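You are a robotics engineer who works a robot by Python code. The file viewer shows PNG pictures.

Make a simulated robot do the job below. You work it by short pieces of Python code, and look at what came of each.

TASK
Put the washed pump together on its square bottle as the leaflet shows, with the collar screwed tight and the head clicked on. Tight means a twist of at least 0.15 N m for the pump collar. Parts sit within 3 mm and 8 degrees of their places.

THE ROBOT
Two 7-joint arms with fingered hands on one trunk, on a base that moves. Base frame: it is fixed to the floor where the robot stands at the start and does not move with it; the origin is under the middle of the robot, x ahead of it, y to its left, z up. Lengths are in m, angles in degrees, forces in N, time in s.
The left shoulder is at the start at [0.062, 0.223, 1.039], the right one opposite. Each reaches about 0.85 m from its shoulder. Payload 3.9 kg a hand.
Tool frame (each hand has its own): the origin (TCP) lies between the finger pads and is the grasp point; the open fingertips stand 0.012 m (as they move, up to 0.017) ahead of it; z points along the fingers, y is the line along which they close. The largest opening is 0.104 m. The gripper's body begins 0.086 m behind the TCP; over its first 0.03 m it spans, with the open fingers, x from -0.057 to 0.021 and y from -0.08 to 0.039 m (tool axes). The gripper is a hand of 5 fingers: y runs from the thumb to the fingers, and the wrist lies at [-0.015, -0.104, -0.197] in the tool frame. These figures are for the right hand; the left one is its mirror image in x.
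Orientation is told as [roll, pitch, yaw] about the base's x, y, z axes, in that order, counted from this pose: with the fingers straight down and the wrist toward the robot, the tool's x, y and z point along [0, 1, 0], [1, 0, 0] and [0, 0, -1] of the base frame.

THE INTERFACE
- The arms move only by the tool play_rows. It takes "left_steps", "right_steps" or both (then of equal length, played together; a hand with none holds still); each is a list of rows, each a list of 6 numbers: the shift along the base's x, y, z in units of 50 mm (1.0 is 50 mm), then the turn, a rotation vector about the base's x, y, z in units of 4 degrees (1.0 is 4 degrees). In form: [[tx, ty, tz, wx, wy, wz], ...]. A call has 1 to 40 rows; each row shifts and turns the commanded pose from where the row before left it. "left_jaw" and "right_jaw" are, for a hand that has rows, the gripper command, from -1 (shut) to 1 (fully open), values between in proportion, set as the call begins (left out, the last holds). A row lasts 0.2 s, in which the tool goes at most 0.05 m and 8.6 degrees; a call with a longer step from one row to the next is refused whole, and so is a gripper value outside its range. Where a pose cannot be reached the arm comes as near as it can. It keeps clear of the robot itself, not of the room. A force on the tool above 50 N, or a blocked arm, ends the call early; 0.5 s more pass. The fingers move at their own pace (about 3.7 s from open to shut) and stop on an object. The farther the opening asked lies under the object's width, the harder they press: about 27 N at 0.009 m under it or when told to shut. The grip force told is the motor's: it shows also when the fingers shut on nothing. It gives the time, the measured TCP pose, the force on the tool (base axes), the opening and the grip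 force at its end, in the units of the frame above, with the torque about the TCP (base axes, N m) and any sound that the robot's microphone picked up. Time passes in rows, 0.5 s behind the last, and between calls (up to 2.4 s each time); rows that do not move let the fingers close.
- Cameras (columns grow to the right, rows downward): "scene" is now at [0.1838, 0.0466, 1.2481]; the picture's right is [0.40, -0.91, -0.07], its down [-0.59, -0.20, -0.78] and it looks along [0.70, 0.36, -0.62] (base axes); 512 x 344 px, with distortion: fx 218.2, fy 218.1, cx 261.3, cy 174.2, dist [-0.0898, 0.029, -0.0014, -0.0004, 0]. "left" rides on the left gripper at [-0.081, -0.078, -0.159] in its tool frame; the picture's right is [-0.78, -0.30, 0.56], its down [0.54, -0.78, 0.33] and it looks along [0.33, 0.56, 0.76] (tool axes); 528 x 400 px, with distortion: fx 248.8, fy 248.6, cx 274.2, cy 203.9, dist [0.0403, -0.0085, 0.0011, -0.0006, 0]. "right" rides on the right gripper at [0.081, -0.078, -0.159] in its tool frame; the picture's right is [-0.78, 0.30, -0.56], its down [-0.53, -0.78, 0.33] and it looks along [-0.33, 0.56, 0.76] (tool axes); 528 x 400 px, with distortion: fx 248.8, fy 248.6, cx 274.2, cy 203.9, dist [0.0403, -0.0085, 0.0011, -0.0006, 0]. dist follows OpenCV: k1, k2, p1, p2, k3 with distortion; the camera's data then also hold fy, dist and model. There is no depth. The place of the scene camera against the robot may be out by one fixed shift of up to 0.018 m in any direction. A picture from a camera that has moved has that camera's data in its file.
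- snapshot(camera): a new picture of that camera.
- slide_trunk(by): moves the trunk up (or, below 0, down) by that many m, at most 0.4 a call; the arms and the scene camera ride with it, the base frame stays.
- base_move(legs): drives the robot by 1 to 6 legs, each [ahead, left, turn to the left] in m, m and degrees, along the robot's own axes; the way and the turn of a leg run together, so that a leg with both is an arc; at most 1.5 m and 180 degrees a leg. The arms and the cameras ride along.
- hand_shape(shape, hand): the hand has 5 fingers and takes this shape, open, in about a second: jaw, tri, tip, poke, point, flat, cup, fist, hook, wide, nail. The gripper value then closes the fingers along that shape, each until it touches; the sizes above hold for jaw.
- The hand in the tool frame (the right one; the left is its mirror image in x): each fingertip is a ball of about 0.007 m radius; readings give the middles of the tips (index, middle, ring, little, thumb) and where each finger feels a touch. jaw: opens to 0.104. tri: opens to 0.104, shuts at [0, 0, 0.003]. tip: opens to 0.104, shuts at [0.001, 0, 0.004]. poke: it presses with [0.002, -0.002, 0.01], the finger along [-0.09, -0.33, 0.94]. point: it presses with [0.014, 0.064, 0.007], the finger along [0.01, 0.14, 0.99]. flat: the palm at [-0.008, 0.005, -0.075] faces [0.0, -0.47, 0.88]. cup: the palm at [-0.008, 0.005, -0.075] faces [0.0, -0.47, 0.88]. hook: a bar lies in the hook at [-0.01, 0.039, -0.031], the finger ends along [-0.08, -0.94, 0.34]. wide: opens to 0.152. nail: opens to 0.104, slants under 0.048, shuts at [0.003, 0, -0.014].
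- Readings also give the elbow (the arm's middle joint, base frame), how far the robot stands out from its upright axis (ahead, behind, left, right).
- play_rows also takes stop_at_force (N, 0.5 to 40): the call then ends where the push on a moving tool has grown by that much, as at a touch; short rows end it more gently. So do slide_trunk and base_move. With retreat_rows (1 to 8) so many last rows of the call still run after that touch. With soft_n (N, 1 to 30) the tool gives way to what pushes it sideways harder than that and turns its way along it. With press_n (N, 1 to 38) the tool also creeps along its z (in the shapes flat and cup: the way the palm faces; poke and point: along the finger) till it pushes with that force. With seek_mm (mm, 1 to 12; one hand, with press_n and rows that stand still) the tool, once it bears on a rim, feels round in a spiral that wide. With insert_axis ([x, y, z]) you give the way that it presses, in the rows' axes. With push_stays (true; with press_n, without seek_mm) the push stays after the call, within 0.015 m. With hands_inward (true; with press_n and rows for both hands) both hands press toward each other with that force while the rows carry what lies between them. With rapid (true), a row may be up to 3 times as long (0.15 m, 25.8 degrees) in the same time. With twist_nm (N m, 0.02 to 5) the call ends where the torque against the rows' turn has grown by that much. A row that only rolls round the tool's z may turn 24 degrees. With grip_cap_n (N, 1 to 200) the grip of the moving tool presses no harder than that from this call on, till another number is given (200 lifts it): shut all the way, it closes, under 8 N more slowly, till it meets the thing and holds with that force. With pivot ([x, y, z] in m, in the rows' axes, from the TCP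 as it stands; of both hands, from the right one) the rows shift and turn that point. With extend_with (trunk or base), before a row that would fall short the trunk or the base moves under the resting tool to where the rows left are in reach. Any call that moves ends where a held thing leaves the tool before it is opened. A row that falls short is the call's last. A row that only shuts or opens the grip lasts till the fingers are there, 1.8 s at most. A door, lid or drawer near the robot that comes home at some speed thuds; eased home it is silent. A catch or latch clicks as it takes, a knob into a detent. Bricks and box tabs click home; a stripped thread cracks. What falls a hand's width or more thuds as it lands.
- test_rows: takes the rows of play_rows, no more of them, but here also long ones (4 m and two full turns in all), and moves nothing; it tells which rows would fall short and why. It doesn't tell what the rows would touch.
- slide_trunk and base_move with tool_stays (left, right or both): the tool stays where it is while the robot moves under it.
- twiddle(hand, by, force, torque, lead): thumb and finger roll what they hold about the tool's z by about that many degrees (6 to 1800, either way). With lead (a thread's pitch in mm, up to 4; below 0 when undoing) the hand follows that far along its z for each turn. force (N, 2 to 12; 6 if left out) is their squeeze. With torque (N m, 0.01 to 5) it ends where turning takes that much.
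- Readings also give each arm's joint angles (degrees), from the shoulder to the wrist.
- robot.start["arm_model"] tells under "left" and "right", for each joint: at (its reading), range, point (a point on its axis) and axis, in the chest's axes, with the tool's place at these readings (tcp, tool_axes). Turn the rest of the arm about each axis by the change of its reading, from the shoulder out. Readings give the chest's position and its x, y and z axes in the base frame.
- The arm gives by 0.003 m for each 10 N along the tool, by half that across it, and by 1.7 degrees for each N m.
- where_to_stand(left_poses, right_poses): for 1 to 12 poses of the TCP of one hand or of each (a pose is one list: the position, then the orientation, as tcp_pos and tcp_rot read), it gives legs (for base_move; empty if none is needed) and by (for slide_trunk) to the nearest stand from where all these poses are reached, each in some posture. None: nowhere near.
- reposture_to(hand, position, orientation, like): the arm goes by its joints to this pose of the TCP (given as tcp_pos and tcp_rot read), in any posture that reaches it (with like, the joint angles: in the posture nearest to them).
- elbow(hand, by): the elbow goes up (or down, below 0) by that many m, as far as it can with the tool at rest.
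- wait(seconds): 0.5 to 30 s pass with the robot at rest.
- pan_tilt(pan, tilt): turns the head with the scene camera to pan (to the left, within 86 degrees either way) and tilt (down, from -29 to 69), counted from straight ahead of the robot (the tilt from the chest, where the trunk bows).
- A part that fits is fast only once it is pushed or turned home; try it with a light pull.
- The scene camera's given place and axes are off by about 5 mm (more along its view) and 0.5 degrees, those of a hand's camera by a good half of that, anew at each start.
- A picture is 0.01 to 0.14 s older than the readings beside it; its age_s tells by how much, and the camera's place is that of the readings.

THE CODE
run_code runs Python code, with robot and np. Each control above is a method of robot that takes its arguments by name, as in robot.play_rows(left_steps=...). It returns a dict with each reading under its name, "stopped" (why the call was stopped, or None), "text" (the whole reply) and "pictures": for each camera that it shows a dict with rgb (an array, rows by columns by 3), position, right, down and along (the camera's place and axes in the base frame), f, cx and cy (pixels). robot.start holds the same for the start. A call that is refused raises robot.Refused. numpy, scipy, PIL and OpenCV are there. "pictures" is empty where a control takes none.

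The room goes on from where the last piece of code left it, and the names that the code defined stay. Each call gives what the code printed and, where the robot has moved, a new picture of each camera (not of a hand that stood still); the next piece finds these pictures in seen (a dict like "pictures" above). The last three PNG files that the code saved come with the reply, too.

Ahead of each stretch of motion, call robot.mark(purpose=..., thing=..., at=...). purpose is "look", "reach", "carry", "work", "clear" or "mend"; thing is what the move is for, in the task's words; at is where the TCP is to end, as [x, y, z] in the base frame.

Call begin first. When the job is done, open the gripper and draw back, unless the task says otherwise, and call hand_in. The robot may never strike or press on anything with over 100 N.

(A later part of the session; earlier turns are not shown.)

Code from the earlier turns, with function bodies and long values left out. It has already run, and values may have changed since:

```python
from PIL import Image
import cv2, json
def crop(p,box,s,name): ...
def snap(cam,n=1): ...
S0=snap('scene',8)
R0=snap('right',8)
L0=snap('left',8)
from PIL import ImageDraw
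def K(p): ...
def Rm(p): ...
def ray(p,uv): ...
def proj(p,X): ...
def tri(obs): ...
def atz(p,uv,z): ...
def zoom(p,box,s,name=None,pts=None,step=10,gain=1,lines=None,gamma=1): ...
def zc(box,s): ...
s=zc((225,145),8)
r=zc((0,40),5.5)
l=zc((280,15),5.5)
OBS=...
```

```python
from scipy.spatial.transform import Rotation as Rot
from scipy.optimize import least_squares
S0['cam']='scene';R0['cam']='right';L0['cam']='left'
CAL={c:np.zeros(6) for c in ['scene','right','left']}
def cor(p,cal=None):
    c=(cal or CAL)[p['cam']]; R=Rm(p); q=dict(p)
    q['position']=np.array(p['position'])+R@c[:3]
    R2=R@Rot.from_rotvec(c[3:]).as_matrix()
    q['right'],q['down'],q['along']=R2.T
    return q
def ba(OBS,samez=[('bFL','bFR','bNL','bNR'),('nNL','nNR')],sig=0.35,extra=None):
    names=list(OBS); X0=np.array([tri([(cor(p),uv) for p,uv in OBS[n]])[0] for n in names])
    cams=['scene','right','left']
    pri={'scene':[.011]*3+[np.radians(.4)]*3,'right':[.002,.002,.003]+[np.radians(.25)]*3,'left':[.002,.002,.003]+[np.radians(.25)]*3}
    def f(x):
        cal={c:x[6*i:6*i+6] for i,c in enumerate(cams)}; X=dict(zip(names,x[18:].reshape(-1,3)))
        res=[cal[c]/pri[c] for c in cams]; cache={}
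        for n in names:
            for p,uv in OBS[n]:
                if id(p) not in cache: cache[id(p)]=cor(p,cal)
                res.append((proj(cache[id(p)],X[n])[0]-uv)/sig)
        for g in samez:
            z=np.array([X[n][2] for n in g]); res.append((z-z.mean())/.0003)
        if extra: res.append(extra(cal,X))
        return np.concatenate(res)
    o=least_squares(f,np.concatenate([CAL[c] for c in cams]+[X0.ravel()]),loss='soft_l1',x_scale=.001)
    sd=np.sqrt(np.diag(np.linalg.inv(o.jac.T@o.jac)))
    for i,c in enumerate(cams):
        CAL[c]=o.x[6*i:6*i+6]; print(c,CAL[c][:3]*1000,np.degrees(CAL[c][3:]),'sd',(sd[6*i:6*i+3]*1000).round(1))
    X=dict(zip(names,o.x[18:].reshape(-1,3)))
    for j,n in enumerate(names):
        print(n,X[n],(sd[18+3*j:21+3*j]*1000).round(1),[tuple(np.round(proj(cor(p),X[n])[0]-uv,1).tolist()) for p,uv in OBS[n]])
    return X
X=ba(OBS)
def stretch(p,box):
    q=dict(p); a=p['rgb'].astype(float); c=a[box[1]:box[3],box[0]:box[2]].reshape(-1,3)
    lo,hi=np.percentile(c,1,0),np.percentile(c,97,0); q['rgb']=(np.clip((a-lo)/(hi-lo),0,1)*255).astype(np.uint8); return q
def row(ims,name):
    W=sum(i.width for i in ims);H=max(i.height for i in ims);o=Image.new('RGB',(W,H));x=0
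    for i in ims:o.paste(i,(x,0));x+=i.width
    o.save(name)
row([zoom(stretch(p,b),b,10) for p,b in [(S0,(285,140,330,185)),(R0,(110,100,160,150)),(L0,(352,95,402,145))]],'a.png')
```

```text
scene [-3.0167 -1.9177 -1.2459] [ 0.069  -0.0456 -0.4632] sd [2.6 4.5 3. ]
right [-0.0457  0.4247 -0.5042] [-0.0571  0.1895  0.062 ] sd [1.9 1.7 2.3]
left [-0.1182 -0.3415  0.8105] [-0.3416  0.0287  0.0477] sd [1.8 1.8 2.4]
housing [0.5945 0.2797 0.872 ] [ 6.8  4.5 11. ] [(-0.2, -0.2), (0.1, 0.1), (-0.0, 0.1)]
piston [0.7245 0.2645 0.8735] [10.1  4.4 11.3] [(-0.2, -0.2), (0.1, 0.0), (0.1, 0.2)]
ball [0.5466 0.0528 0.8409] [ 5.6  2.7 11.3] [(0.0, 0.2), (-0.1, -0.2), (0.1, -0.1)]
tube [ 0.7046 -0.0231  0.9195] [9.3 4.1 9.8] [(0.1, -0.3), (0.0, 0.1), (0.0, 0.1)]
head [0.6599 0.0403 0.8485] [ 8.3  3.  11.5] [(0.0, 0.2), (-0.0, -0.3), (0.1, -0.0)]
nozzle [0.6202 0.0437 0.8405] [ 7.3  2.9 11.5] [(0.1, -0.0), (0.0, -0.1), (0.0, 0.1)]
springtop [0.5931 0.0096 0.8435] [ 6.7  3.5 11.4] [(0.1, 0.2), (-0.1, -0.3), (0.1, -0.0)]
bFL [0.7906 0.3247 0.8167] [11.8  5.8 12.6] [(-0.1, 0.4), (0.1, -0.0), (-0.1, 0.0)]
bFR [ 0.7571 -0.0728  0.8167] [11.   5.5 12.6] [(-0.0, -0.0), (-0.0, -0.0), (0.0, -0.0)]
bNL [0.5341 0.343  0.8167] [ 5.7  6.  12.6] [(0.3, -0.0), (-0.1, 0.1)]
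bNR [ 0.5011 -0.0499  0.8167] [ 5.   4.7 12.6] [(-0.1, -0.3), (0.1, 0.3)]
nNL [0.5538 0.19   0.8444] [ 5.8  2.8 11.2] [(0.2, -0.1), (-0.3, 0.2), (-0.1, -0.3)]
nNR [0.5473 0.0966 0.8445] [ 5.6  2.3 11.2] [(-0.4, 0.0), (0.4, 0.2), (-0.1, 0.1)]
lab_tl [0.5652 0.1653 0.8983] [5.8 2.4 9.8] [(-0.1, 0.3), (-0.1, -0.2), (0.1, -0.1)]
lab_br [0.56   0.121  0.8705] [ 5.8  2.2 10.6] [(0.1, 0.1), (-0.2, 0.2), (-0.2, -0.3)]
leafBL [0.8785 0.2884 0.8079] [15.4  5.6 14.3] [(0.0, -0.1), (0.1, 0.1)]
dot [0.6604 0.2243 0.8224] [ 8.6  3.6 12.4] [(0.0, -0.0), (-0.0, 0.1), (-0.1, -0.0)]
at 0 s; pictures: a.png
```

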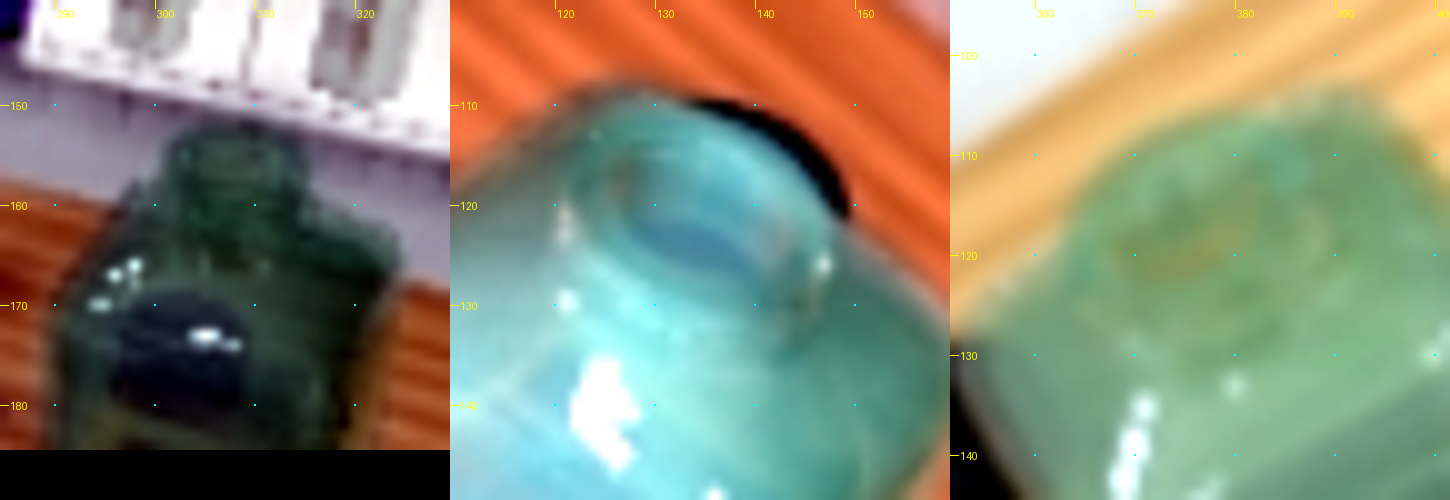

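```python
print('neck',tri([(cor(S0),(308.3,156)),(cor(R0),(134.5,119)),(cor(L0),(375.5,116.5))]))
print('collar',atz(cor(L0),(351,135),0.84),atz(cor(S0),(303.5,173),0.84))
print('base front',atz(cor(R0),(60,346),0.25),atz(cor(R0),(118,385),0.25))
R00=np.array([[0,1,0],[1,0,0],[0,0,-1.]]).T
def Rof(rpy): return Rot.from_euler('xyz',rpy,degrees=True)
ST=dict(robot.start)
def pose(h): return np.array(ST[h+'_tcp_pos']),Rof(ST[h+'_tcp_rot'])
def longrows(h,wps):
    p,R=pose(h);rows=[]
    for q,rpy in wps:
        q=np.array(q);R2=Rof(rpy)
        rows.append(list((q-p)/.05)+list((R2*R.inv()).as_rotvec(degrees=True)/4));p,R=q,R2
    return rows
for yaw in [0,-30,-60,30]:
    w=[([.594,.28,.87],[0,0,yaw]),([.597,.14,1.04],[0,0,yaw]),([.597,.14,.96],[0,0,yaw]),([.724,.264,.98],[0,0,yaw]),([.724,.264,.86],[0,0,yaw]),([.71,.18,.83],[0,0,yaw]),([.71,.18,1.03],[0,0,yaw])]
    print('L',yaw,robot.test_rows(left_steps=longrows('left',w))['text'])
for yaw in [0,30,60,90]:
    w=[([.704,-.023,.91],[0,0,yaw]),([.704,-.023,1.0],[0,0,yaw]),([.597,.14,1.09],[0,0,yaw]),([.597,.14,.97],[0,0,yaw]),([.547,.053,.84],[0,0,yaw]),([.593,.01,.835],[0,0,yaw]),([.66,.04,.84],[0,0,yaw])]
    print('R',yaw,robot.test_rows(right_steps=longrows('right',w))['text'])
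```

```text
neck (array([0.5987, 0.1403, 0.9686]), [array([-0.3, -0.2]), array([0.1, 1.6]), array([-0.9, -0.7])])
collar [0.6979 0.1731 0.84  ] [0.694  0.1709 0.84  ]
base front [0.264 0.05  0.25 ] [ 0.2151 -0.1559  0.25  ]
L 0 left hand would fall short: row 4, 6, 7 (row 4: joint 1, 2 at its end (1 is at the shoulder); short by 0.008 m and 0.0 degrees; another posture of the arm reaches the last pose; with extend_with the robot looks for a place from which the rows are in reach)
left fingertips at the last pose, as now bent (base frame): [[0.767, 0.173, 1.028], [0.768, 0.19, 1.027], [0.769, 0.207, 1.031], [0.766, 0.222, 1.05], [0.65, 0.179, 1.029]]
L -30 left hand would fall short: row 4, 5, 6, 7 (row 4: joint 1, 2 at its end (1 is at the shoulder); short by 0.016 m and 0.0 degrees; another posture of the arm reaches the last pose; with extend_with the robot looks for a place from which the rows are in reach)
left fingertips at the last pose, as now bent (base frame): [[0.756, 0.145, 1.028], [0.765, 0.159, 1.027], [0.775, 0.173, 1.031], [0.78, 0.187, 1.05], [0.658, 0.208, 1.029]]
L -60 left hand would fall short: row 4, 5, 6, 7 (row 4: joint 1, 2 at its end (1 is at the shoulder); short by 0.078 m and 0.0 degrees; no clear posture reaches the last pose from here; it does with the base 0.1 m ahead and 0.0 to the left; it does with the tool turned by [15.0, -26.0, 0.0] degrees about the base axes; with extend_with the robot looks for a place from which the rows are in reach)
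left fingertips at the last pose, as now bent (base frame): [[0.733, 0.126, 1.028], [0.748, 0.133, 1.027], [0.763, 0.141, 1.031], [0.774, 0.151, 1.05], [0.679, 0.23, 1.029]]
L 30 left hand would fall short: row 2, 3, 4, 5, 6, 7 (row 2: joint 2 at its end (1 is at the shoulder); short by 0.065 m and 0.0 degrees; another posture of the arm reaches the last pose; with extend_with the robot looks for a place from which the rows are in reach)
left fingertips at the last pose, as now bent (base frame): [[0.762, 0.203, 1.028], [0.754, 0.218, 1.027], [0.747, 0.233, 1.031], [0.737, 0.245, 1.05], [0.658, 0.149, 1.029]]
R 0 every row is in reach
right fingertips at the last pose, as now bent (base frame): [[0.717, 0.044, 0.838], [0.718, 0.027, 0.837], [0.718, 0.01, 0.84], [0.716, -0.005, 0.859], [0.6, 0.039, 0.838]]
R 30 every row is in reach
right fingertips at the last pose, as now bent (base frame): [[0.707, 0.073, 0.838], [0.716, 0.058, 0.837], [0.725, 0.044, 0.84], [0.73, 0.03, 0.859], [0.608, 0.009, 0.838]]
R 60 right hand would fall short: row 1, 2, 3, 4, 5, 6, 7 (row 1: joint 7 at its end (1 is at the shoulder); short by 0.101 m and 16.0 degrees; another posture of the arm reaches the last pose; with extend_with the robot looks for a place from which the rows are in reach)
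right fingertips at the last pose, as now bent (base frame): [[0.683, 0.092, 0.838], [0.699, 0.084, 0.837], [0.713, 0.076, 0.84], [0.725, 0.066, 0.859], [0.63, -0.012, 0.838]]
R 90 right hand would fall short: row 1, 2, 3, 4, 5, 6, 7 (row 1: joint 7 at its end (1 is at the shoulder); short by 0.167 m and 41.0 degrees; another posture of the arm reaches the last pose; with extend_with the robot looks for a place from which the rows are in reach)
right fingertips at the last pose, as now bent (base frame): [[0.654, 0.097, 0.838], [0.671, 0.098, 0.837], [0.688, 0.098, 0.84], [0.703, 0.095, 0.859], [0.659, -0.02, 0.838]]
at 0 s; pictures: scene
```

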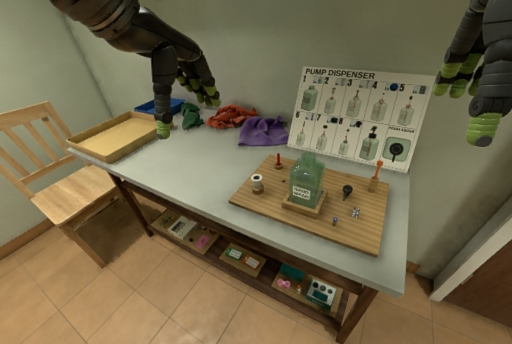

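```python
LP=[[.594,.28,.87,0,0,-30],[.598,.14,1.05,0,0,-30],[.724,.264,.86,0,0,-30],[.696,.172,.83,0,0,-80],[.696,.172,1.04,0,0,-80],[.598,.14,1.04,0,0,-80],[.598,.14,.965,0,0,10],[.598,.14,.965,0,0,-100]]
RP=[[.704,-.023,.91,0,0,30],[.704,-.023,1.0,0,0,30],[.598,.14,1.09,0,0,30],[.598,.14,.97,0,0,30],[.547,.053,.84,0,0,30],[.593,.01,.835,0,0,30],[.66,.04,.84,0,0,86],[.598,.14,1.04,0,0,86]]
print(robot.where_to_stand(left_poses=LP,right_poses=RP)['text'])
AM=robot.start['arm_model']
def fk(h,q,chain=False):
    m=AM[h];R=np.eye(3);t=np.zeros(3);pts=[]
    for i in range(7):
        a=np.array(m['axis'][i]);p=np.array(m['point'][i]);pts.append(R@p+t)
        Ri=Rot.from_rotvec(a/np.linalg.norm(a)*np.radians(q[i]-m['at'][i])).as_matrix()
        t=t+R@(p-Ri@p);R=R@Ri
    out=(R@np.array(m['tcp'])+t,R@np.array(m['tool_axes']).T)
    return out+(np.array(pts),) if chain else out
def ik(h,pos,rpy,q0,cp,cR,w=0.02):
    rg=np.array(AM[h]['range']);pt=cR.T@(np.array(pos)-cp);Rt=cR.T@Rof(rpy).as_matrix()@R00
    def f(q):
        p,R=fk(h,q);return np.concatenate([(p-pt)*1000,Rot.from_matrix(R@Rt.T).as_rotvec(degrees=True)*3,(q-q0)*w*.1,((q-rg.mean(1))/(rg[:,1]-rg[:,0])*2)**5*.5])
    o=least_squares(f,np.clip(q0,rg[:,0]+1,rg[:,1]-1),bounds=(rg[:,0],rg[:,1]));return o.x,np.linalg.norm(o.fun[:6])
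cp=np.array(ST['chest position']);cR=np.array(ST['chest axes']).T
for sh in [(0.1,0.1,0.0),(0.1,0.1,0.12)]:
  print(sh)
  for h,PP in [('left',LP),('right',RP)]:
    q=np.array(ST[h+'_joint angles'])
    for p in PP:
        q,e=ik(h,p[:3],p[3:],q,cp+sh,cR);print(h,p,q.round(0),round(e,1),(cR@fk(h,q,True)[2][3]+cp+sh).round(2))
```

```text
legs: [[0.15, 0.075, 0.0]]
by: 0.0
(0.1, 0.1, 0.0)
left [0.594, 0.28, 0.87, 0, 0, -30] [-39. 129.  45. 120.  81. -38.  42.] 0.0 [0.34 0.57 1.17]
left [0.598, 0.14, 1.05, 0, 0, -30] [-49. 147.  90. 103.  94. -72.  44.] 1.2 [0.41 0.48 1.18]
left [0.724, 0.264, 0.86, 0, 0, -30] [-56. 142.  57.  89.  97. -38.  20.] 0.0 [0.41 0.51 1.14]
left [0.696, 0.172, 0.83, 0, 0, -80] [-66. 147.  65.  82. 133. -42. -51.] 20.6 [0.44 0.49 1.1 ]
left [0.696, 0.172, 1.04, 0, 0, -80] [-59. 147.  90.  74. 125. -68. -38.] 27.2 [0.43 0.48 1.14]
left [0.598, 0.14, 1.04, 0, 0, -80] [-55. 147.  90.  88. 125. -69. -23.] 0.8 [0.42 0.48 1.16]
left [0.598, 0.14, 0.965, 0, 0, 10] [-60. 147.  90. 116.  72. -86.  93.] 31.0 [0.43 0.48 1.14]
left [0.598, 0.14, 0.965, 0, 0, -100] [-65. 147.  90.  88. 128. -70. -47.] 6.7 [0.44 0.48 1.11]
right [0.704, -0.023, 0.91, 0, 0, 30] [ 114.   40.  -97.   93.  -96.   57. -153.] 0.0 [ 0.42 -0.32  1.1 ]
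right [0.704, -0.023, 1.0, 0, 0, 30] [ 118.   37.  -88.   87.  -90.   69. -158.] 0.0 [ 0.42 -0.31  1.12]
right [0.598, 0.14, 1.09, 0, 0, 30] [ 131.   18.  -84.   90.  -87.   79. -133.] 0.0 [ 0.44 -0.21  1.2 ]
right [0.598, 0.14, 0.97, 0, 0, 30] [ 122.   21.  -91.  103. -100.   70. -123.] 0.0 [ 0.46 -0.22  1.15]
right [0.547, 0.053, 0.84, 0, 0, 30] [ 107.   39.  -98.  126. -122.   66. -114.] 0.0 [ 0.43 -0.31  1.07]
right [0.593, 0.01, 0.835, 0, 0, 30] [ 106.   45.  -98.  119. -118.   59. -126.] 0.0 [ 0.41 -0.34  1.06]
right [0.66, 0.04, 0.84, 0, 0, 86] [ 138.   21. -147.  107.  -91.    2. -172.] 70.9 [ 0.42 -0.23  1.21]
right [0.598, 0.14, 1.04, 0, 0, 86] [ 105.   18.  -60.   95.  -90.   83. -172.] 56.2 [ 0.48 -0.21  1.08]
(0.1, 0.1, 0.12)
left [0.594, 0.28, 0.87, 0, 0, -30] [-43. 147.  15. 117. 164.  14. -39.] 18.3 [0.4  0.5  1.31]
left [0.598, 0.14, 1.05, 0, 0, -30] [-51. 146.  72. 113.  81. -56.  56.] 0.0 [0.41 0.49 1.29]
left [0.724, 0.264, 0.86, 0, 0, -30] [-66. 146.  48.  86.  86. -23.  30.] 0.0 [0.44 0.49 1.21]
left [0.696, 0.172, 0.83, 0, 0, -80] [-66. 147.  47.  89. 149. -19. -69.] 58.4 [0.44 0.49 1.21]
left [0.696, 0.172, 1.04, 0, 0, -80] [-66. 147.  81.  77. 125. -58. -43.] 14.2 [0.44 0.48 1.22]
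left [0.598, 0.14, 1.04, 0, 0, -80] [-55. 145.  71.  98. 126. -49. -29.] 0.0 [0.42 0.49 1.27]
left [0.598, 0.14, 0.965, 0, 0, 10] [-66. 147.  76. 120.  59. -75. 102.] 33.7 [0.44 0.48 1.22]
left [0.598, 0.14, 0.965, 0, 0, -100] [-66. 147.  71.  92. 132. -52. -57.] 7.5 [0.44 0.49 1.22]
right [0.704, -0.023, 0.91, 0, 0, 30] [ 106.   39. -107.   93. -107.   44. -146.] 0.0 [ 0.43 -0.31  1.18]
right [0.704, -0.023, 1.0, 0, 0, 30] [ 112.   40. -100.   94.  -98.   53. -151.] 0.0 [ 0.42 -0.32  1.21]
right [0.598, 0.14, 1.09, 0, 0, 30] [ 123.   21.  -92.  103.  -99.   69. -122.] 0.0 [ 0.45 -0.22  1.28]
right [0.598, 0.14, 0.97, 0, 0, 30] [ 110.   21.  -99.  108. -117.   63. -114.] 0.0 [ 0.47 -0.22  1.21]
right [0.547, 0.053, 0.84, 0, 0, 30] [  88.   37. -101.  122. -143.   62. -111.] 0.0 [ 0.43 -0.31  1.1 ]
right [0.593, 0.01, 0.835, 0, 0, 30] [  88.   43. -100.  114. -137.   53. -123.] 0.0 [ 0.41 -0.33  1.1 ]
right [0.66, 0.04, 0.84, 0, 0, 86] [ 116.   18. -147.   79. -164.  -30. -107.] 23.3 [ 0.47 -0.21  1.23]
right [0.598, 0.14, 1.04, 0, 0, 86] [ 147.    3. -147.   90. -164.  -38.  -77.] 0.7 [ 0.4  -0.13  1.39]
at 0 s; pictures: scene
```

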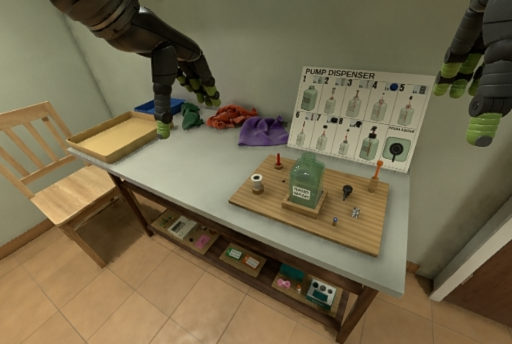

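```python
rng=np.random.default_rng(0)
sh=np.array([0.12,0.09,0.0])
for h,PP in [('left',LP),('right',RP)]:
    rg=np.array(AM[h]['range']);sols=[]
    for i in range(25):
        q,e=ik(h,PP[0][:3],PP[0][3:],rng.uniform(rg[:,0],rg[:,1]),cp+sh,cR,w=0)
        if e<1 and not any(np.abs(q-s_).max()<25 for s_ in sols): sols.append(q)
    for q in sols:
        print(h,'---')
        for p in PP:
            q,e=ik(h,p[:3],p[3:],q,cp+sh,cR);print('  ',p,q.round(0),round(e,1),(cR@fk(h,q,True)[2][3]+cp+sh).round(2))
```

```text
left ---
   [0.594, 0.28, 0.87, 0, 0, -30] [ -34.  127.   40.  124. -100.   37. -137.] 0.0 [0.34 0.57 1.18]
   [0.598, 0.14, 1.05, 0, 0, -30] [ -40.  145.   81.  107.  -81.   67. -134.] 0.0 [0.4  0.48 1.21]
   [0.724, 0.264, 0.86, 0, 0, -30] [ -53.  139.   55.   94.  -85.   37. -158.] 0.0 [0.42 0.52 1.14]
   [0.696, 0.172, 0.83, 0, 0, -80] [ -54.  147.   49.  104.  -96.   19. -172.] 67.2 [0.44 0.48 1.15]
   [0.696, 0.172, 1.04, 0, 0, -80] [ -66.  144.  105.   95.  -88.   72. -172.] 89.4 [0.45 0.49 1.11]
   [0.598, 0.14, 1.04, 0, 0, -80] [ -66.  145.  110.  104.  -79.   77. -172.] 49.5 [0.45 0.49 1.11]
   [0.598, 0.14, 0.965, 0, 0, 10] [ -58.  147.   90.  119. -106.   89.  -85.] 23.2 [0.45 0.47 1.14]
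   [0.598, 0.14, 0.965, 0, 0, -100] [ -66.  142.   97.  117.  -89.   63. -172.] 99.2 [0.44 0.5  1.1 ]
left ---
   [0.594, 0.28, 0.87, 0, 0, -30] [ 111.   64.  -97.  124. -106.   58. -144.] 0.0 [0.34 0.6  1.07]
   [0.598, 0.14, 1.05, 0, 0, -30] [ 128.   35.  -85.  107.  -88.   77. -133.] 0.0 [0.43 0.49 1.17]
   [0.724, 0.264, 0.86, 0, 0, -30] [ 110.   46. -100.   94.  -97.   51. -158.] 0.0 [0.42 0.54 1.07]
   [0.696, 0.172, 0.83, 0, 0, -80] [ 135.   24. -146.  104.  -90.    5. -172.] 66.0 [0.44 0.44 1.2 ]
   [0.696, 0.172, 1.04, 0, 0, -80] [ 110.   34.  -69.   95.  -90.   76. -172.] 89.2 [0.46 0.48 1.09]
   [0.598, 0.14, 1.04, 0, 0, -80] [  96.   26.  -45.  102.  -90.   97. -172.] 45.3 [0.48 0.44 1.03]
   [0.598, 0.14, 0.965, 0, 0, 10] [ 130.   25.  -99.  114. -101.   88.  -82.] 0.0 [0.45 0.44 1.19]
   [0.598, 0.14, 0.965, 0, 0, -100] [ 108.   37.  -75.  116.  -90.   70. -172.] 99.1 [0.45 0.49 1.08]
left ---
   [0.594, 0.28, 0.87, 0, 0, -30] [ 95.  63. -78. 124.  72. -66.  34.] 0.0 [0.35 0.6  1.03]
   [0.598, 0.14, 1.05, 0, 0, -30] [125.  35. -81. 107.  90. -79.  47.] 0.0 [0.44 0.48 1.16]
   [0.724, 0.264, 0.86, 0, 0, -30] [ 99.  47. -85.  94.  77. -59.  20.] 0.0 [0.42 0.54 1.04]
   [0.696, 0.172, 0.83, 0, 0, -80] [ 88.  33. -73.  79. 100. -69. -38.] 0.0 [0.46 0.47 0.99]
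   [0.696, 0.172, 1.04, 0, 0, -80] [113.  27. -74.  67. 114. -84. -34.] 0.0 [0.47 0.45 1.11]
   [0.598, 0.14, 1.04, 0, 0, -80] [114.  35. -72.  93. 114. -78. -15.] 0.0 [0.46 0.48 1.11]
   [0.598, 0.14, 0.965, 0, 0, 10] [ 132.   25. -101.  114.   80.  -86.   98.] 0.0 [0.45 0.43 1.19]
   [0.598, 0.14, 0.965, 0, 0, -100] [102.  33. -71.  91. 116. -81. -38.] 0.0 [0.47 0.47 1.06]
left ---
   [0.594, 0.28, 0.87, 0, 0, -30] [-35. 126.  42. 124.  80. -38.  42.] 0.0 [0.34 0.57 1.17]
   [0.598, 0.14, 1.05, 0, 0, -30] [-40. 145.  81. 107.  99. -67.  46.] 0.0 [0.4  0.48 1.21]
   [0.724, 0.264, 0.86, 0, 0, -30] [-53. 139.  54.  94.  96. -36.  22.] 0.0 [0.42 0.52 1.15]
   [0.696, 0.172, 0.83, 0, 0, -80] [-66. 147.  66.  82. 132. -46. -50.] 6.2 [0.46 0.48 1.1 ]
   [0.696, 0.172, 1.04, 0, 0, -80] [-58. 147.  90.  74. 126. -72. -37.] 14.3 [0.45 0.47 1.14]
   [0.598, 0.14, 1.04, 0, 0, -80] [-48. 144.  82.  94. 131. -64. -24.] 0.0 [0.42 0.49 1.18]
   [0.598, 0.14, 0.965, 0, 0, 10] [-58. 147.  90. 119.  74. -89.  95.] 23.1 [0.45 0.47 1.14]
   [0.598, 0.14, 0.965, 0, 0, -100] [-56. 146.  78.  91. 137. -66. -50.] 0.0 [0.44 0.48 1.15]
right ---
   [0.704, -0.023, 0.91, 0, 0, 30] [  63.   -0.   -8.   98. -158.  113.  172.] 0.0 [ 0.46 -0.13  0.86]
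   [0.704, -0.023, 1.0, 0, 0, 30] [  75.    1.   -7.   93. -154.  115.  172.] 21.6 [ 0.49 -0.13  0.92]
   [0.598, 0.14, 1.09, 0, 0, 30] [  77.  -23.  -10.  101. -164.  115.  172.] 86.7 [ 0.47 -0.    0.94]
   [0.598, 0.14, 0.97, 0, 0, 30] [  59.  -20.  -14.  110. -164.  115.  172.] 61.4 [ 0.42 -0.02  0.85]
   [0.547, 0.053, 0.84, 0, 0, 30] [  34.   -8.  -14.  131. -164.  115.  172.] 30.4 [ 0.33 -0.08  0.75]
   [0.593, 0.01, 0.835, 0, 0, 30] [  40.   -4.  -11.  123. -164.  115.  172.] 10.0 [ 0.36 -0.1   0.77]
   [0.66, 0.04, 0.84, 0, 0, 86] [ 73.  23. -47.  86. -97.  87. 144.] 0.0 [ 0.46 -0.25  0.91]
   [0.598, 0.14, 1.04, 0, 0, 86] [ 135.   19. -105.   84.  -40.   59.  150.] 0.0 [ 0.45 -0.22  1.22]
right ---
   [0.704, -0.023, 0.91, 0, 0, 30] [-52. 143.  64.  98.  91. -47.  33.] 0.0 [ 0.43 -0.32  1.16]
   [0.704, -0.023, 1.0, 0, 0, 30] [-48. 143.  73.  92. 100. -58.  26.] 0.0 [ 0.42 -0.31  1.18]
   [0.598, 0.14, 1.09, 0, 0, 30] [-45. 147.  90. 108.  93. -60.  53.] 55.8 [ 0.42 -0.3   1.2 ]
   [0.598, 0.14, 0.97, 0, 0, 30] [-61. 147.  90. 116.  75. -59.  61.] 47.0 [ 0.45 -0.3   1.13]
   [0.547, 0.053, 0.84, 0, 0, 30] [-58. 147.  66. 130.  58. -57.  79.] 0.0 [ 0.45 -0.3   1.14]
   [0.593, 0.01, 0.835, 0, 0, 30] [-54. 142.  58. 123.  62. -47.  68.] 0.0 [ 0.43 -0.32  1.15]
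   [0.66, 0.04, 0.84, 0, 0, 86] [-66. 147.  69.  89. 128. -46. -46.] 8.2 [ 0.46 -0.3   1.1 ]
   [0.598, 0.14, 1.04, 0, 0, 86] [-56. 147.  90.  99. 123. -52. -19.] 46.1 [ 0.45 -0.3   1.15]
right ---
   [0.704, -0.023, 0.91, 0, 0, 30] [103.  40. -82.  98.  76. -67.  30.] 0.0 [ 0.45 -0.33  1.05]
   [0.704, -0.023, 1.0, 0, 0, 30] [114.  38. -81.  92.  86. -73.  27.] 0.0 [ 0.45 -0.32  1.11]
   [0.598, 0.14, 1.09, 0, 0, 30] [131.  17. -82.  93.  92. -80.  51.] 0.0 [ 0.46 -0.21  1.2 ]
   [0.598, 0.14, 0.97, 0, 0, 30] [120.  20. -89. 106.  78. -73.  61.] 0.0 [ 0.48 -0.23  1.15]
   [0.547, 0.053, 0.84, 0, 0, 30] [103.  37. -93. 130.  56. -72.  69.] 0.0 [ 0.46 -0.31  1.05]
   [0.593, 0.01, 0.835, 0, 0, 30] [ 98.  44. -89. 123.  59. -67.  55.] 0.0 [ 0.43 -0.35  1.03]
   [0.66, 0.04, 0.84, 0, 0, 86] [ 88.  31. -71.  86.  99. -71. -36.] 0.0 [ 0.47 -0.29  0.98]
   [0.598, 0.14, 1.04, 0, 0, 86] [112.  18. -71.  84. 110. -78. -15.] 0.0 [ 0.49 -0.22  1.11]
right ---
   [0.704, -0.023, 0.91, 0, 0, 30] [ 114.   40.  -97.   98.  -98.   58. -148.] 0.0 [ 0.44 -0.33  1.1 ]
   [0.704, -0.023, 1.0, 0, 0, 30] [ 119.   38.  -89.   92.  -91.   69. -153.] 0.0 [ 0.44 -0.32  1.13]
   [0.598, 0.14, 1.09, 0, 0, 30] [ 132.   17.  -84.   93.  -87.   79. -129.] 0.0 [ 0.45 -0.21  1.21]
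   [0.598, 0.14, 0.97, 0, 0, 30] [ 123.   20.  -91.  106. -100.   71. -119.] 0.0 [ 0.48 -0.23  1.16]
   [0.547, 0.053, 0.84, 0, 0, 30] [ 108.   37.  -98.  129. -123.   68. -109.] 0.0 [ 0.46 -0.31  1.07]
   [0.593, 0.01, 0.835, 0, 0, 30] [ 106.   44.  -98.  123. -120.   62. -122.] 0.0 [ 0.43 -0.35  1.06]
   [0.66, 0.04, 0.84, 0, 0, 86] [ 138.   21. -146.  109.  -90.    3. -172.] 64.9 [ 0.44 -0.24  1.22]
   [0.598, 0.14, 1.04, 0, 0, 86] [ 104.   16.  -58.   96.  -90.   85. -172.] 47.0 [ 0.5  -0.21  1.07]
at 0 s; pictures: none, as the robot has not moved
```

```python
def upd(r,show=True,hands=('left','right')):
    global ST
    ST.update({k:v for k,v in r.items() if k!='pictures'})
    if show: print(r['text'])
    return r
robot.mark(purpose='reach',thing='pump parts and bottle',at=[0.538,0.37,1.128])
upd(robot.base_move(legs=[[0.12,0.09,0]]))
robot.mark(purpose='look',thing='bottle and pump parts',at=[0.538,0.37,1.128])
upd(robot.pan_tilt(pan=3,tilt=33),False)
def snap(cam,n=6):
    ps=[robot.snapshot(camera=cam)['pictures'][cam] for i in range(n)]
    p=dict(ps[-1]); p['rgb']=np.mean([q['rgb'].astype(float) for q in ps],0).round().astype(np.uint8);p['cam']=cam
    p['st']={k:v for k,v in ST.items() if k not in('pictures','arm_model')}
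    return p
S1,R1,L1=snap('scene'),snap('right'),snap('left')
print(ST['text'])
```

```text
t: 2.1
left_tcp_pos: [0.5377, 0.37, 1.1294]
left_tcp_rot: [-0.2, -0.1, 0.2]
left_wrist_force: [1.1, -0.4, -0.8]
left_moment: [0.05, 0.02, 0.02]
left_opening: 0.1037
left_grasp_force: 0.1
left_shape: jaw
left_fingertips: [[-0.0064, 0.0581, 0.0025], [0.0107, 0.0596, 0.0032], [0.0282, 0.0601, 0.0004], [0.0435, 0.0573, -0.0182], [0.0002, -0.0595, 0.0019]]
left_joint angles: [4.7, 124.4, 44.7, 111.6, 111.9, -78.1, 43.6]
left_elbow: [0.2166, 0.5743, 1.231]
right_tcp_pos: [0.5556, 0.0498, 1.1679]
right_tcp_rot: [-0.2, 0.1, 0.2]
right_wrist_force: [-0.1, -0.7, 0.1]
right_moment: [0.03, -0.02, 0.02]
right_opening: 0.1036
right_grasp_force: 0.1
right_shape: jaw
right_fingertips: [[0.0056, 0.0572, 0.0027], [-0.0108, 0.0592, 0.0043], [-0.0281, 0.0593, -0.0001], [-0.0428, 0.0572, -0.0192], [-0.0005, -0.0593, 0.0018]]
right_joint angles: [149.0, 23.9, -87.2, 95.7, -78.7, 96.4, -107.3]
right_elbow: [0.386, -0.2459, 1.2681]
trunk travel left (down, up): [-0.165, 0.227]
robot x, y, heading: [0.1198, 0.0884, 0.0]
stands out: [0.51, 0.428, 0.566, 0.398]
chest position: [0.1441, 0.09, 1.0456]
chest axes: [[0.9832, 0.0019, -0.1827], [-0.0021, 1.0, -0.0008], [0.1827, 0.0012, 0.9832]]
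head pan, tilt: [24.3, 28.7]
t: 3.3
left_tcp_pos: [0.5382, 0.3705, 1.1292]
left_tcp_rot: [-0.2, 0.0, 0.2]
left_wrist_force: [0.6, 0.2, -0.4]
left_moment: [-0.01, -0.01, -0.02]
left_opening: 0.1037
left_grasp_force: 0.0
left_shape: jaw
left_fingertips: [[-0.0064, 0.0581, 0.0025], [0.0107, 0.0596, 0.0032], [0.0282, 0.0601, 0.0004], [0.0435, 0.0573, -0.0182], [0.0002, -0.0595, 0.0019]]
left_joint angles: [4.7, 124.4, 44.7, 111.6, 111.9, -78.1, 43.5]
left_elbow: [0.2166, 0.5743, 1.231]
right_tcp_pos: [0.5554, 0.0491, 1.1656]
right_tcp_rot: [-0.2, 0.1, 0.2]
right_wrist_force: [-1.0, -0.4, 0.4]
right_moment: [-0.01, 0.0, 0.04]
right_opening: 0.1036
right_grasp_force: 0.1
right_shape: jaw
right_fingertips: [[0.0056, 0.0572, 0.0027], [-0.0108, 0.0592, 0.0043], [-0.0281, 0.0593, -0.0001], [-0.0428, 0.0572, -0.0192], [-0.0005, -0.0593, 0.0018]]
right_joint angles: [149.0, 23.8, -87.2, 95.6, -78.7, 96.3, -107.4]
right_elbow: [0.386, -0.2459, 1.2681]
trunk travel left (down, up): [-0.165, 0.227]
robot x, y, heading: [0.1197, 0.0883, 0.0]
stands out: [0.511, 0.428, 0.566, 0.398]
chest position: [0.1445, 0.0902, 1.0456]
chest axes: [[0.9831, 0.0018, -0.1832], [-0.0021, 1.0, -0.0011], [0.1832, 0.0015, 0.9831]]
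head pan, tilt: [3.0, 32.9]
at 3 s; pictures: scene, right, left
```

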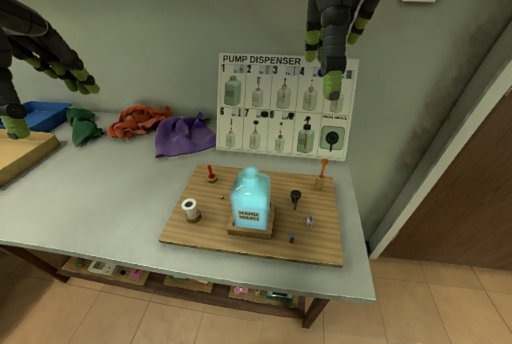

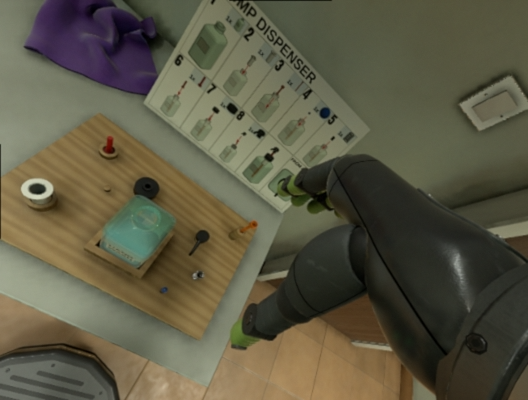

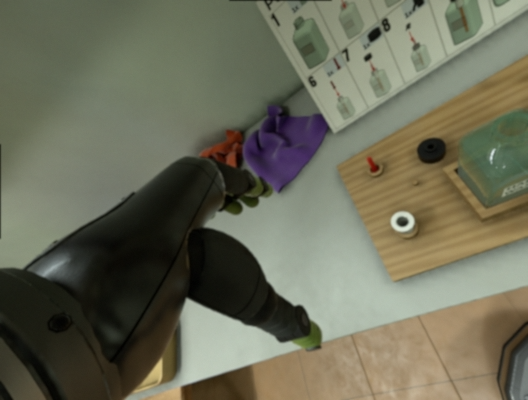

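```python
pts=np.array(list(X.values()))
zoom(S1,(155,150,350,272),7.5,'a.png');zoom(R1,(0,95,290,345),5,'b.png');zoom(L1,(325,95,528,290),6.5,'c.png')
```

```text
at 3 s; pictures: a.png, b.png, c.png
```

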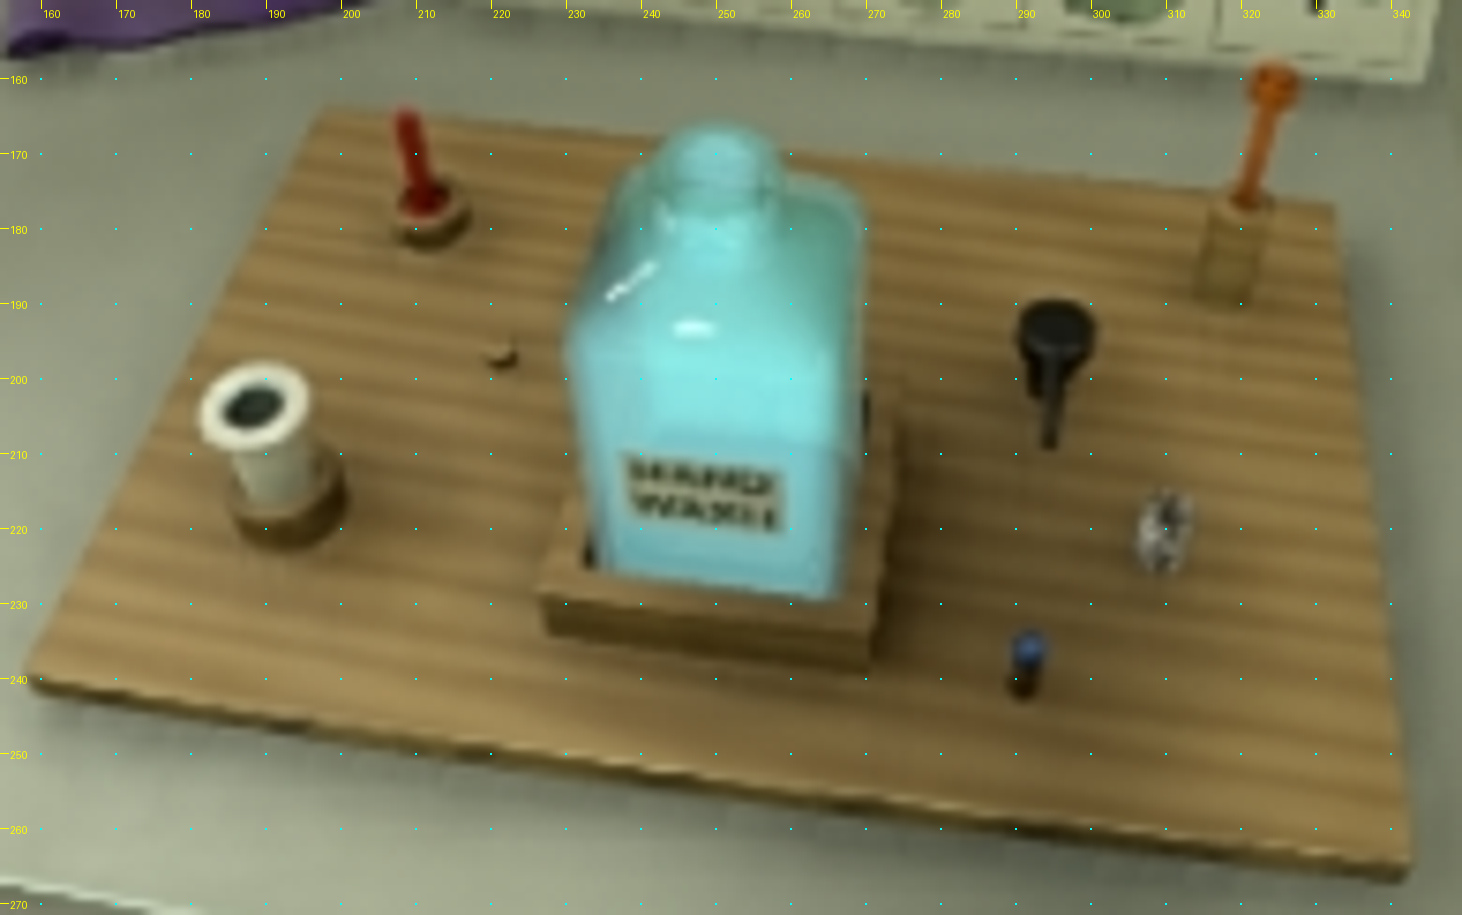

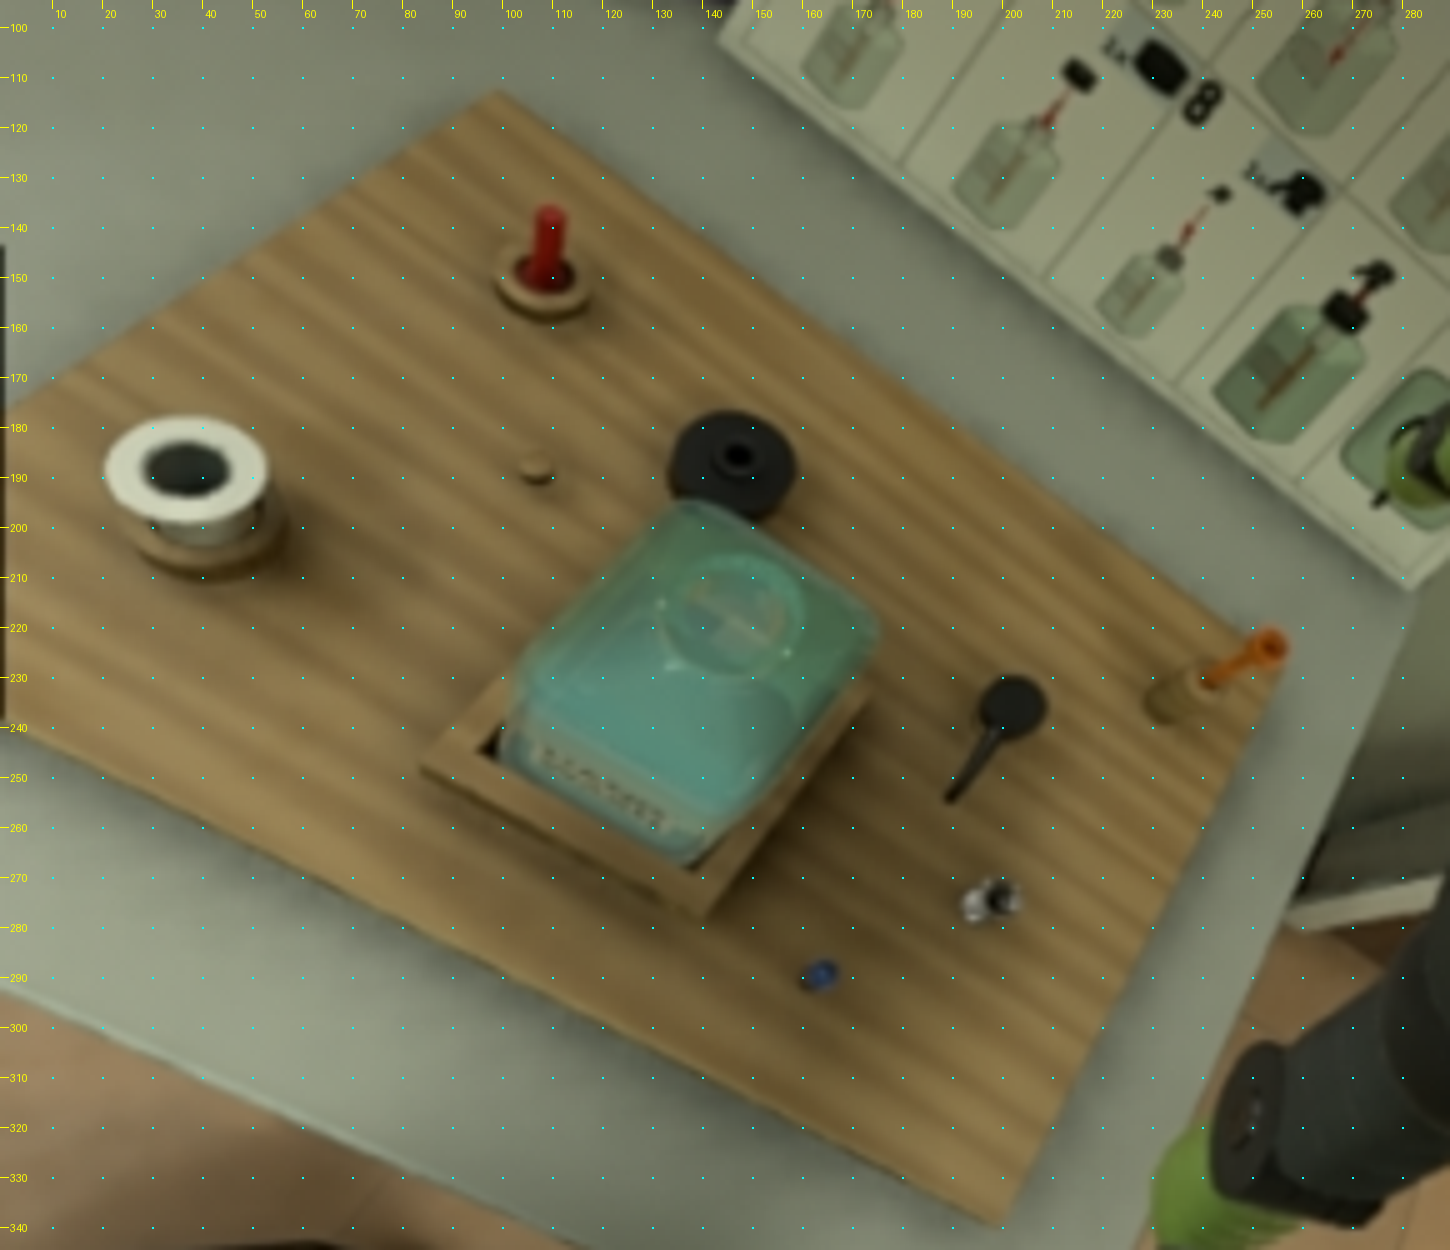

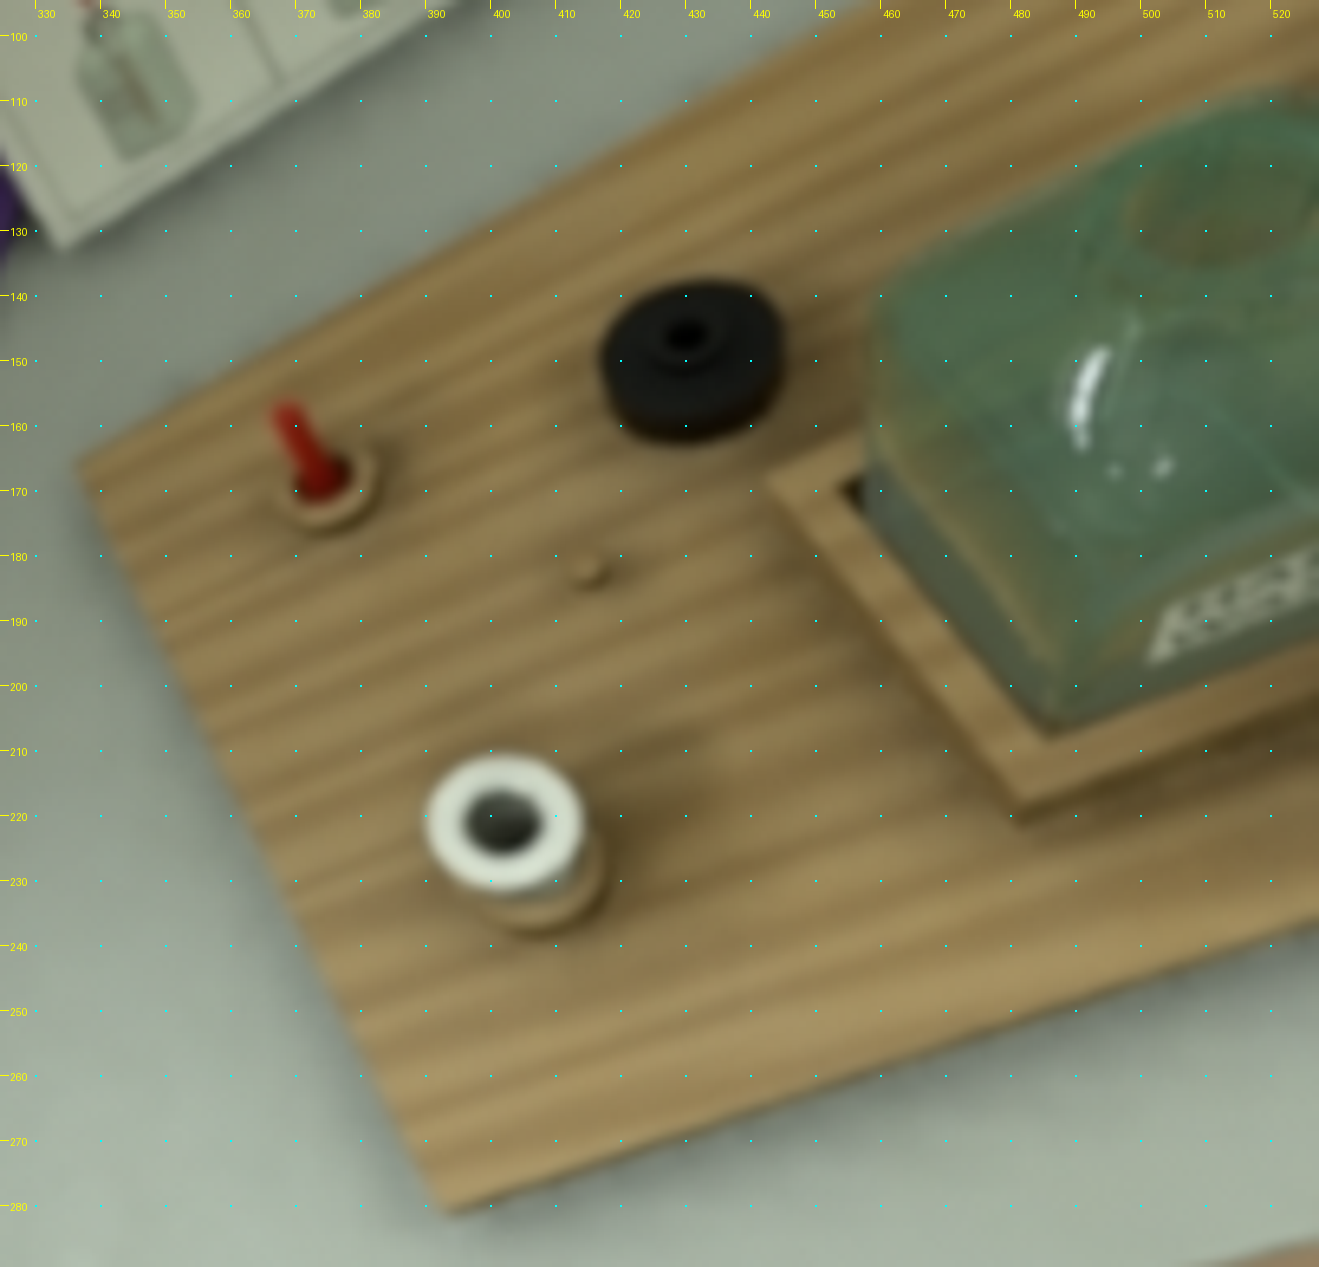

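```python
zoom(S1,(212,50,365,165),9,'a.png',gain=1.5,step=1000);zoom(R1,(140,0,372,215),6,'b.png',gain=1.5,step=1000)
```

```text
at 3 s; pictures: a.png, b.png
```

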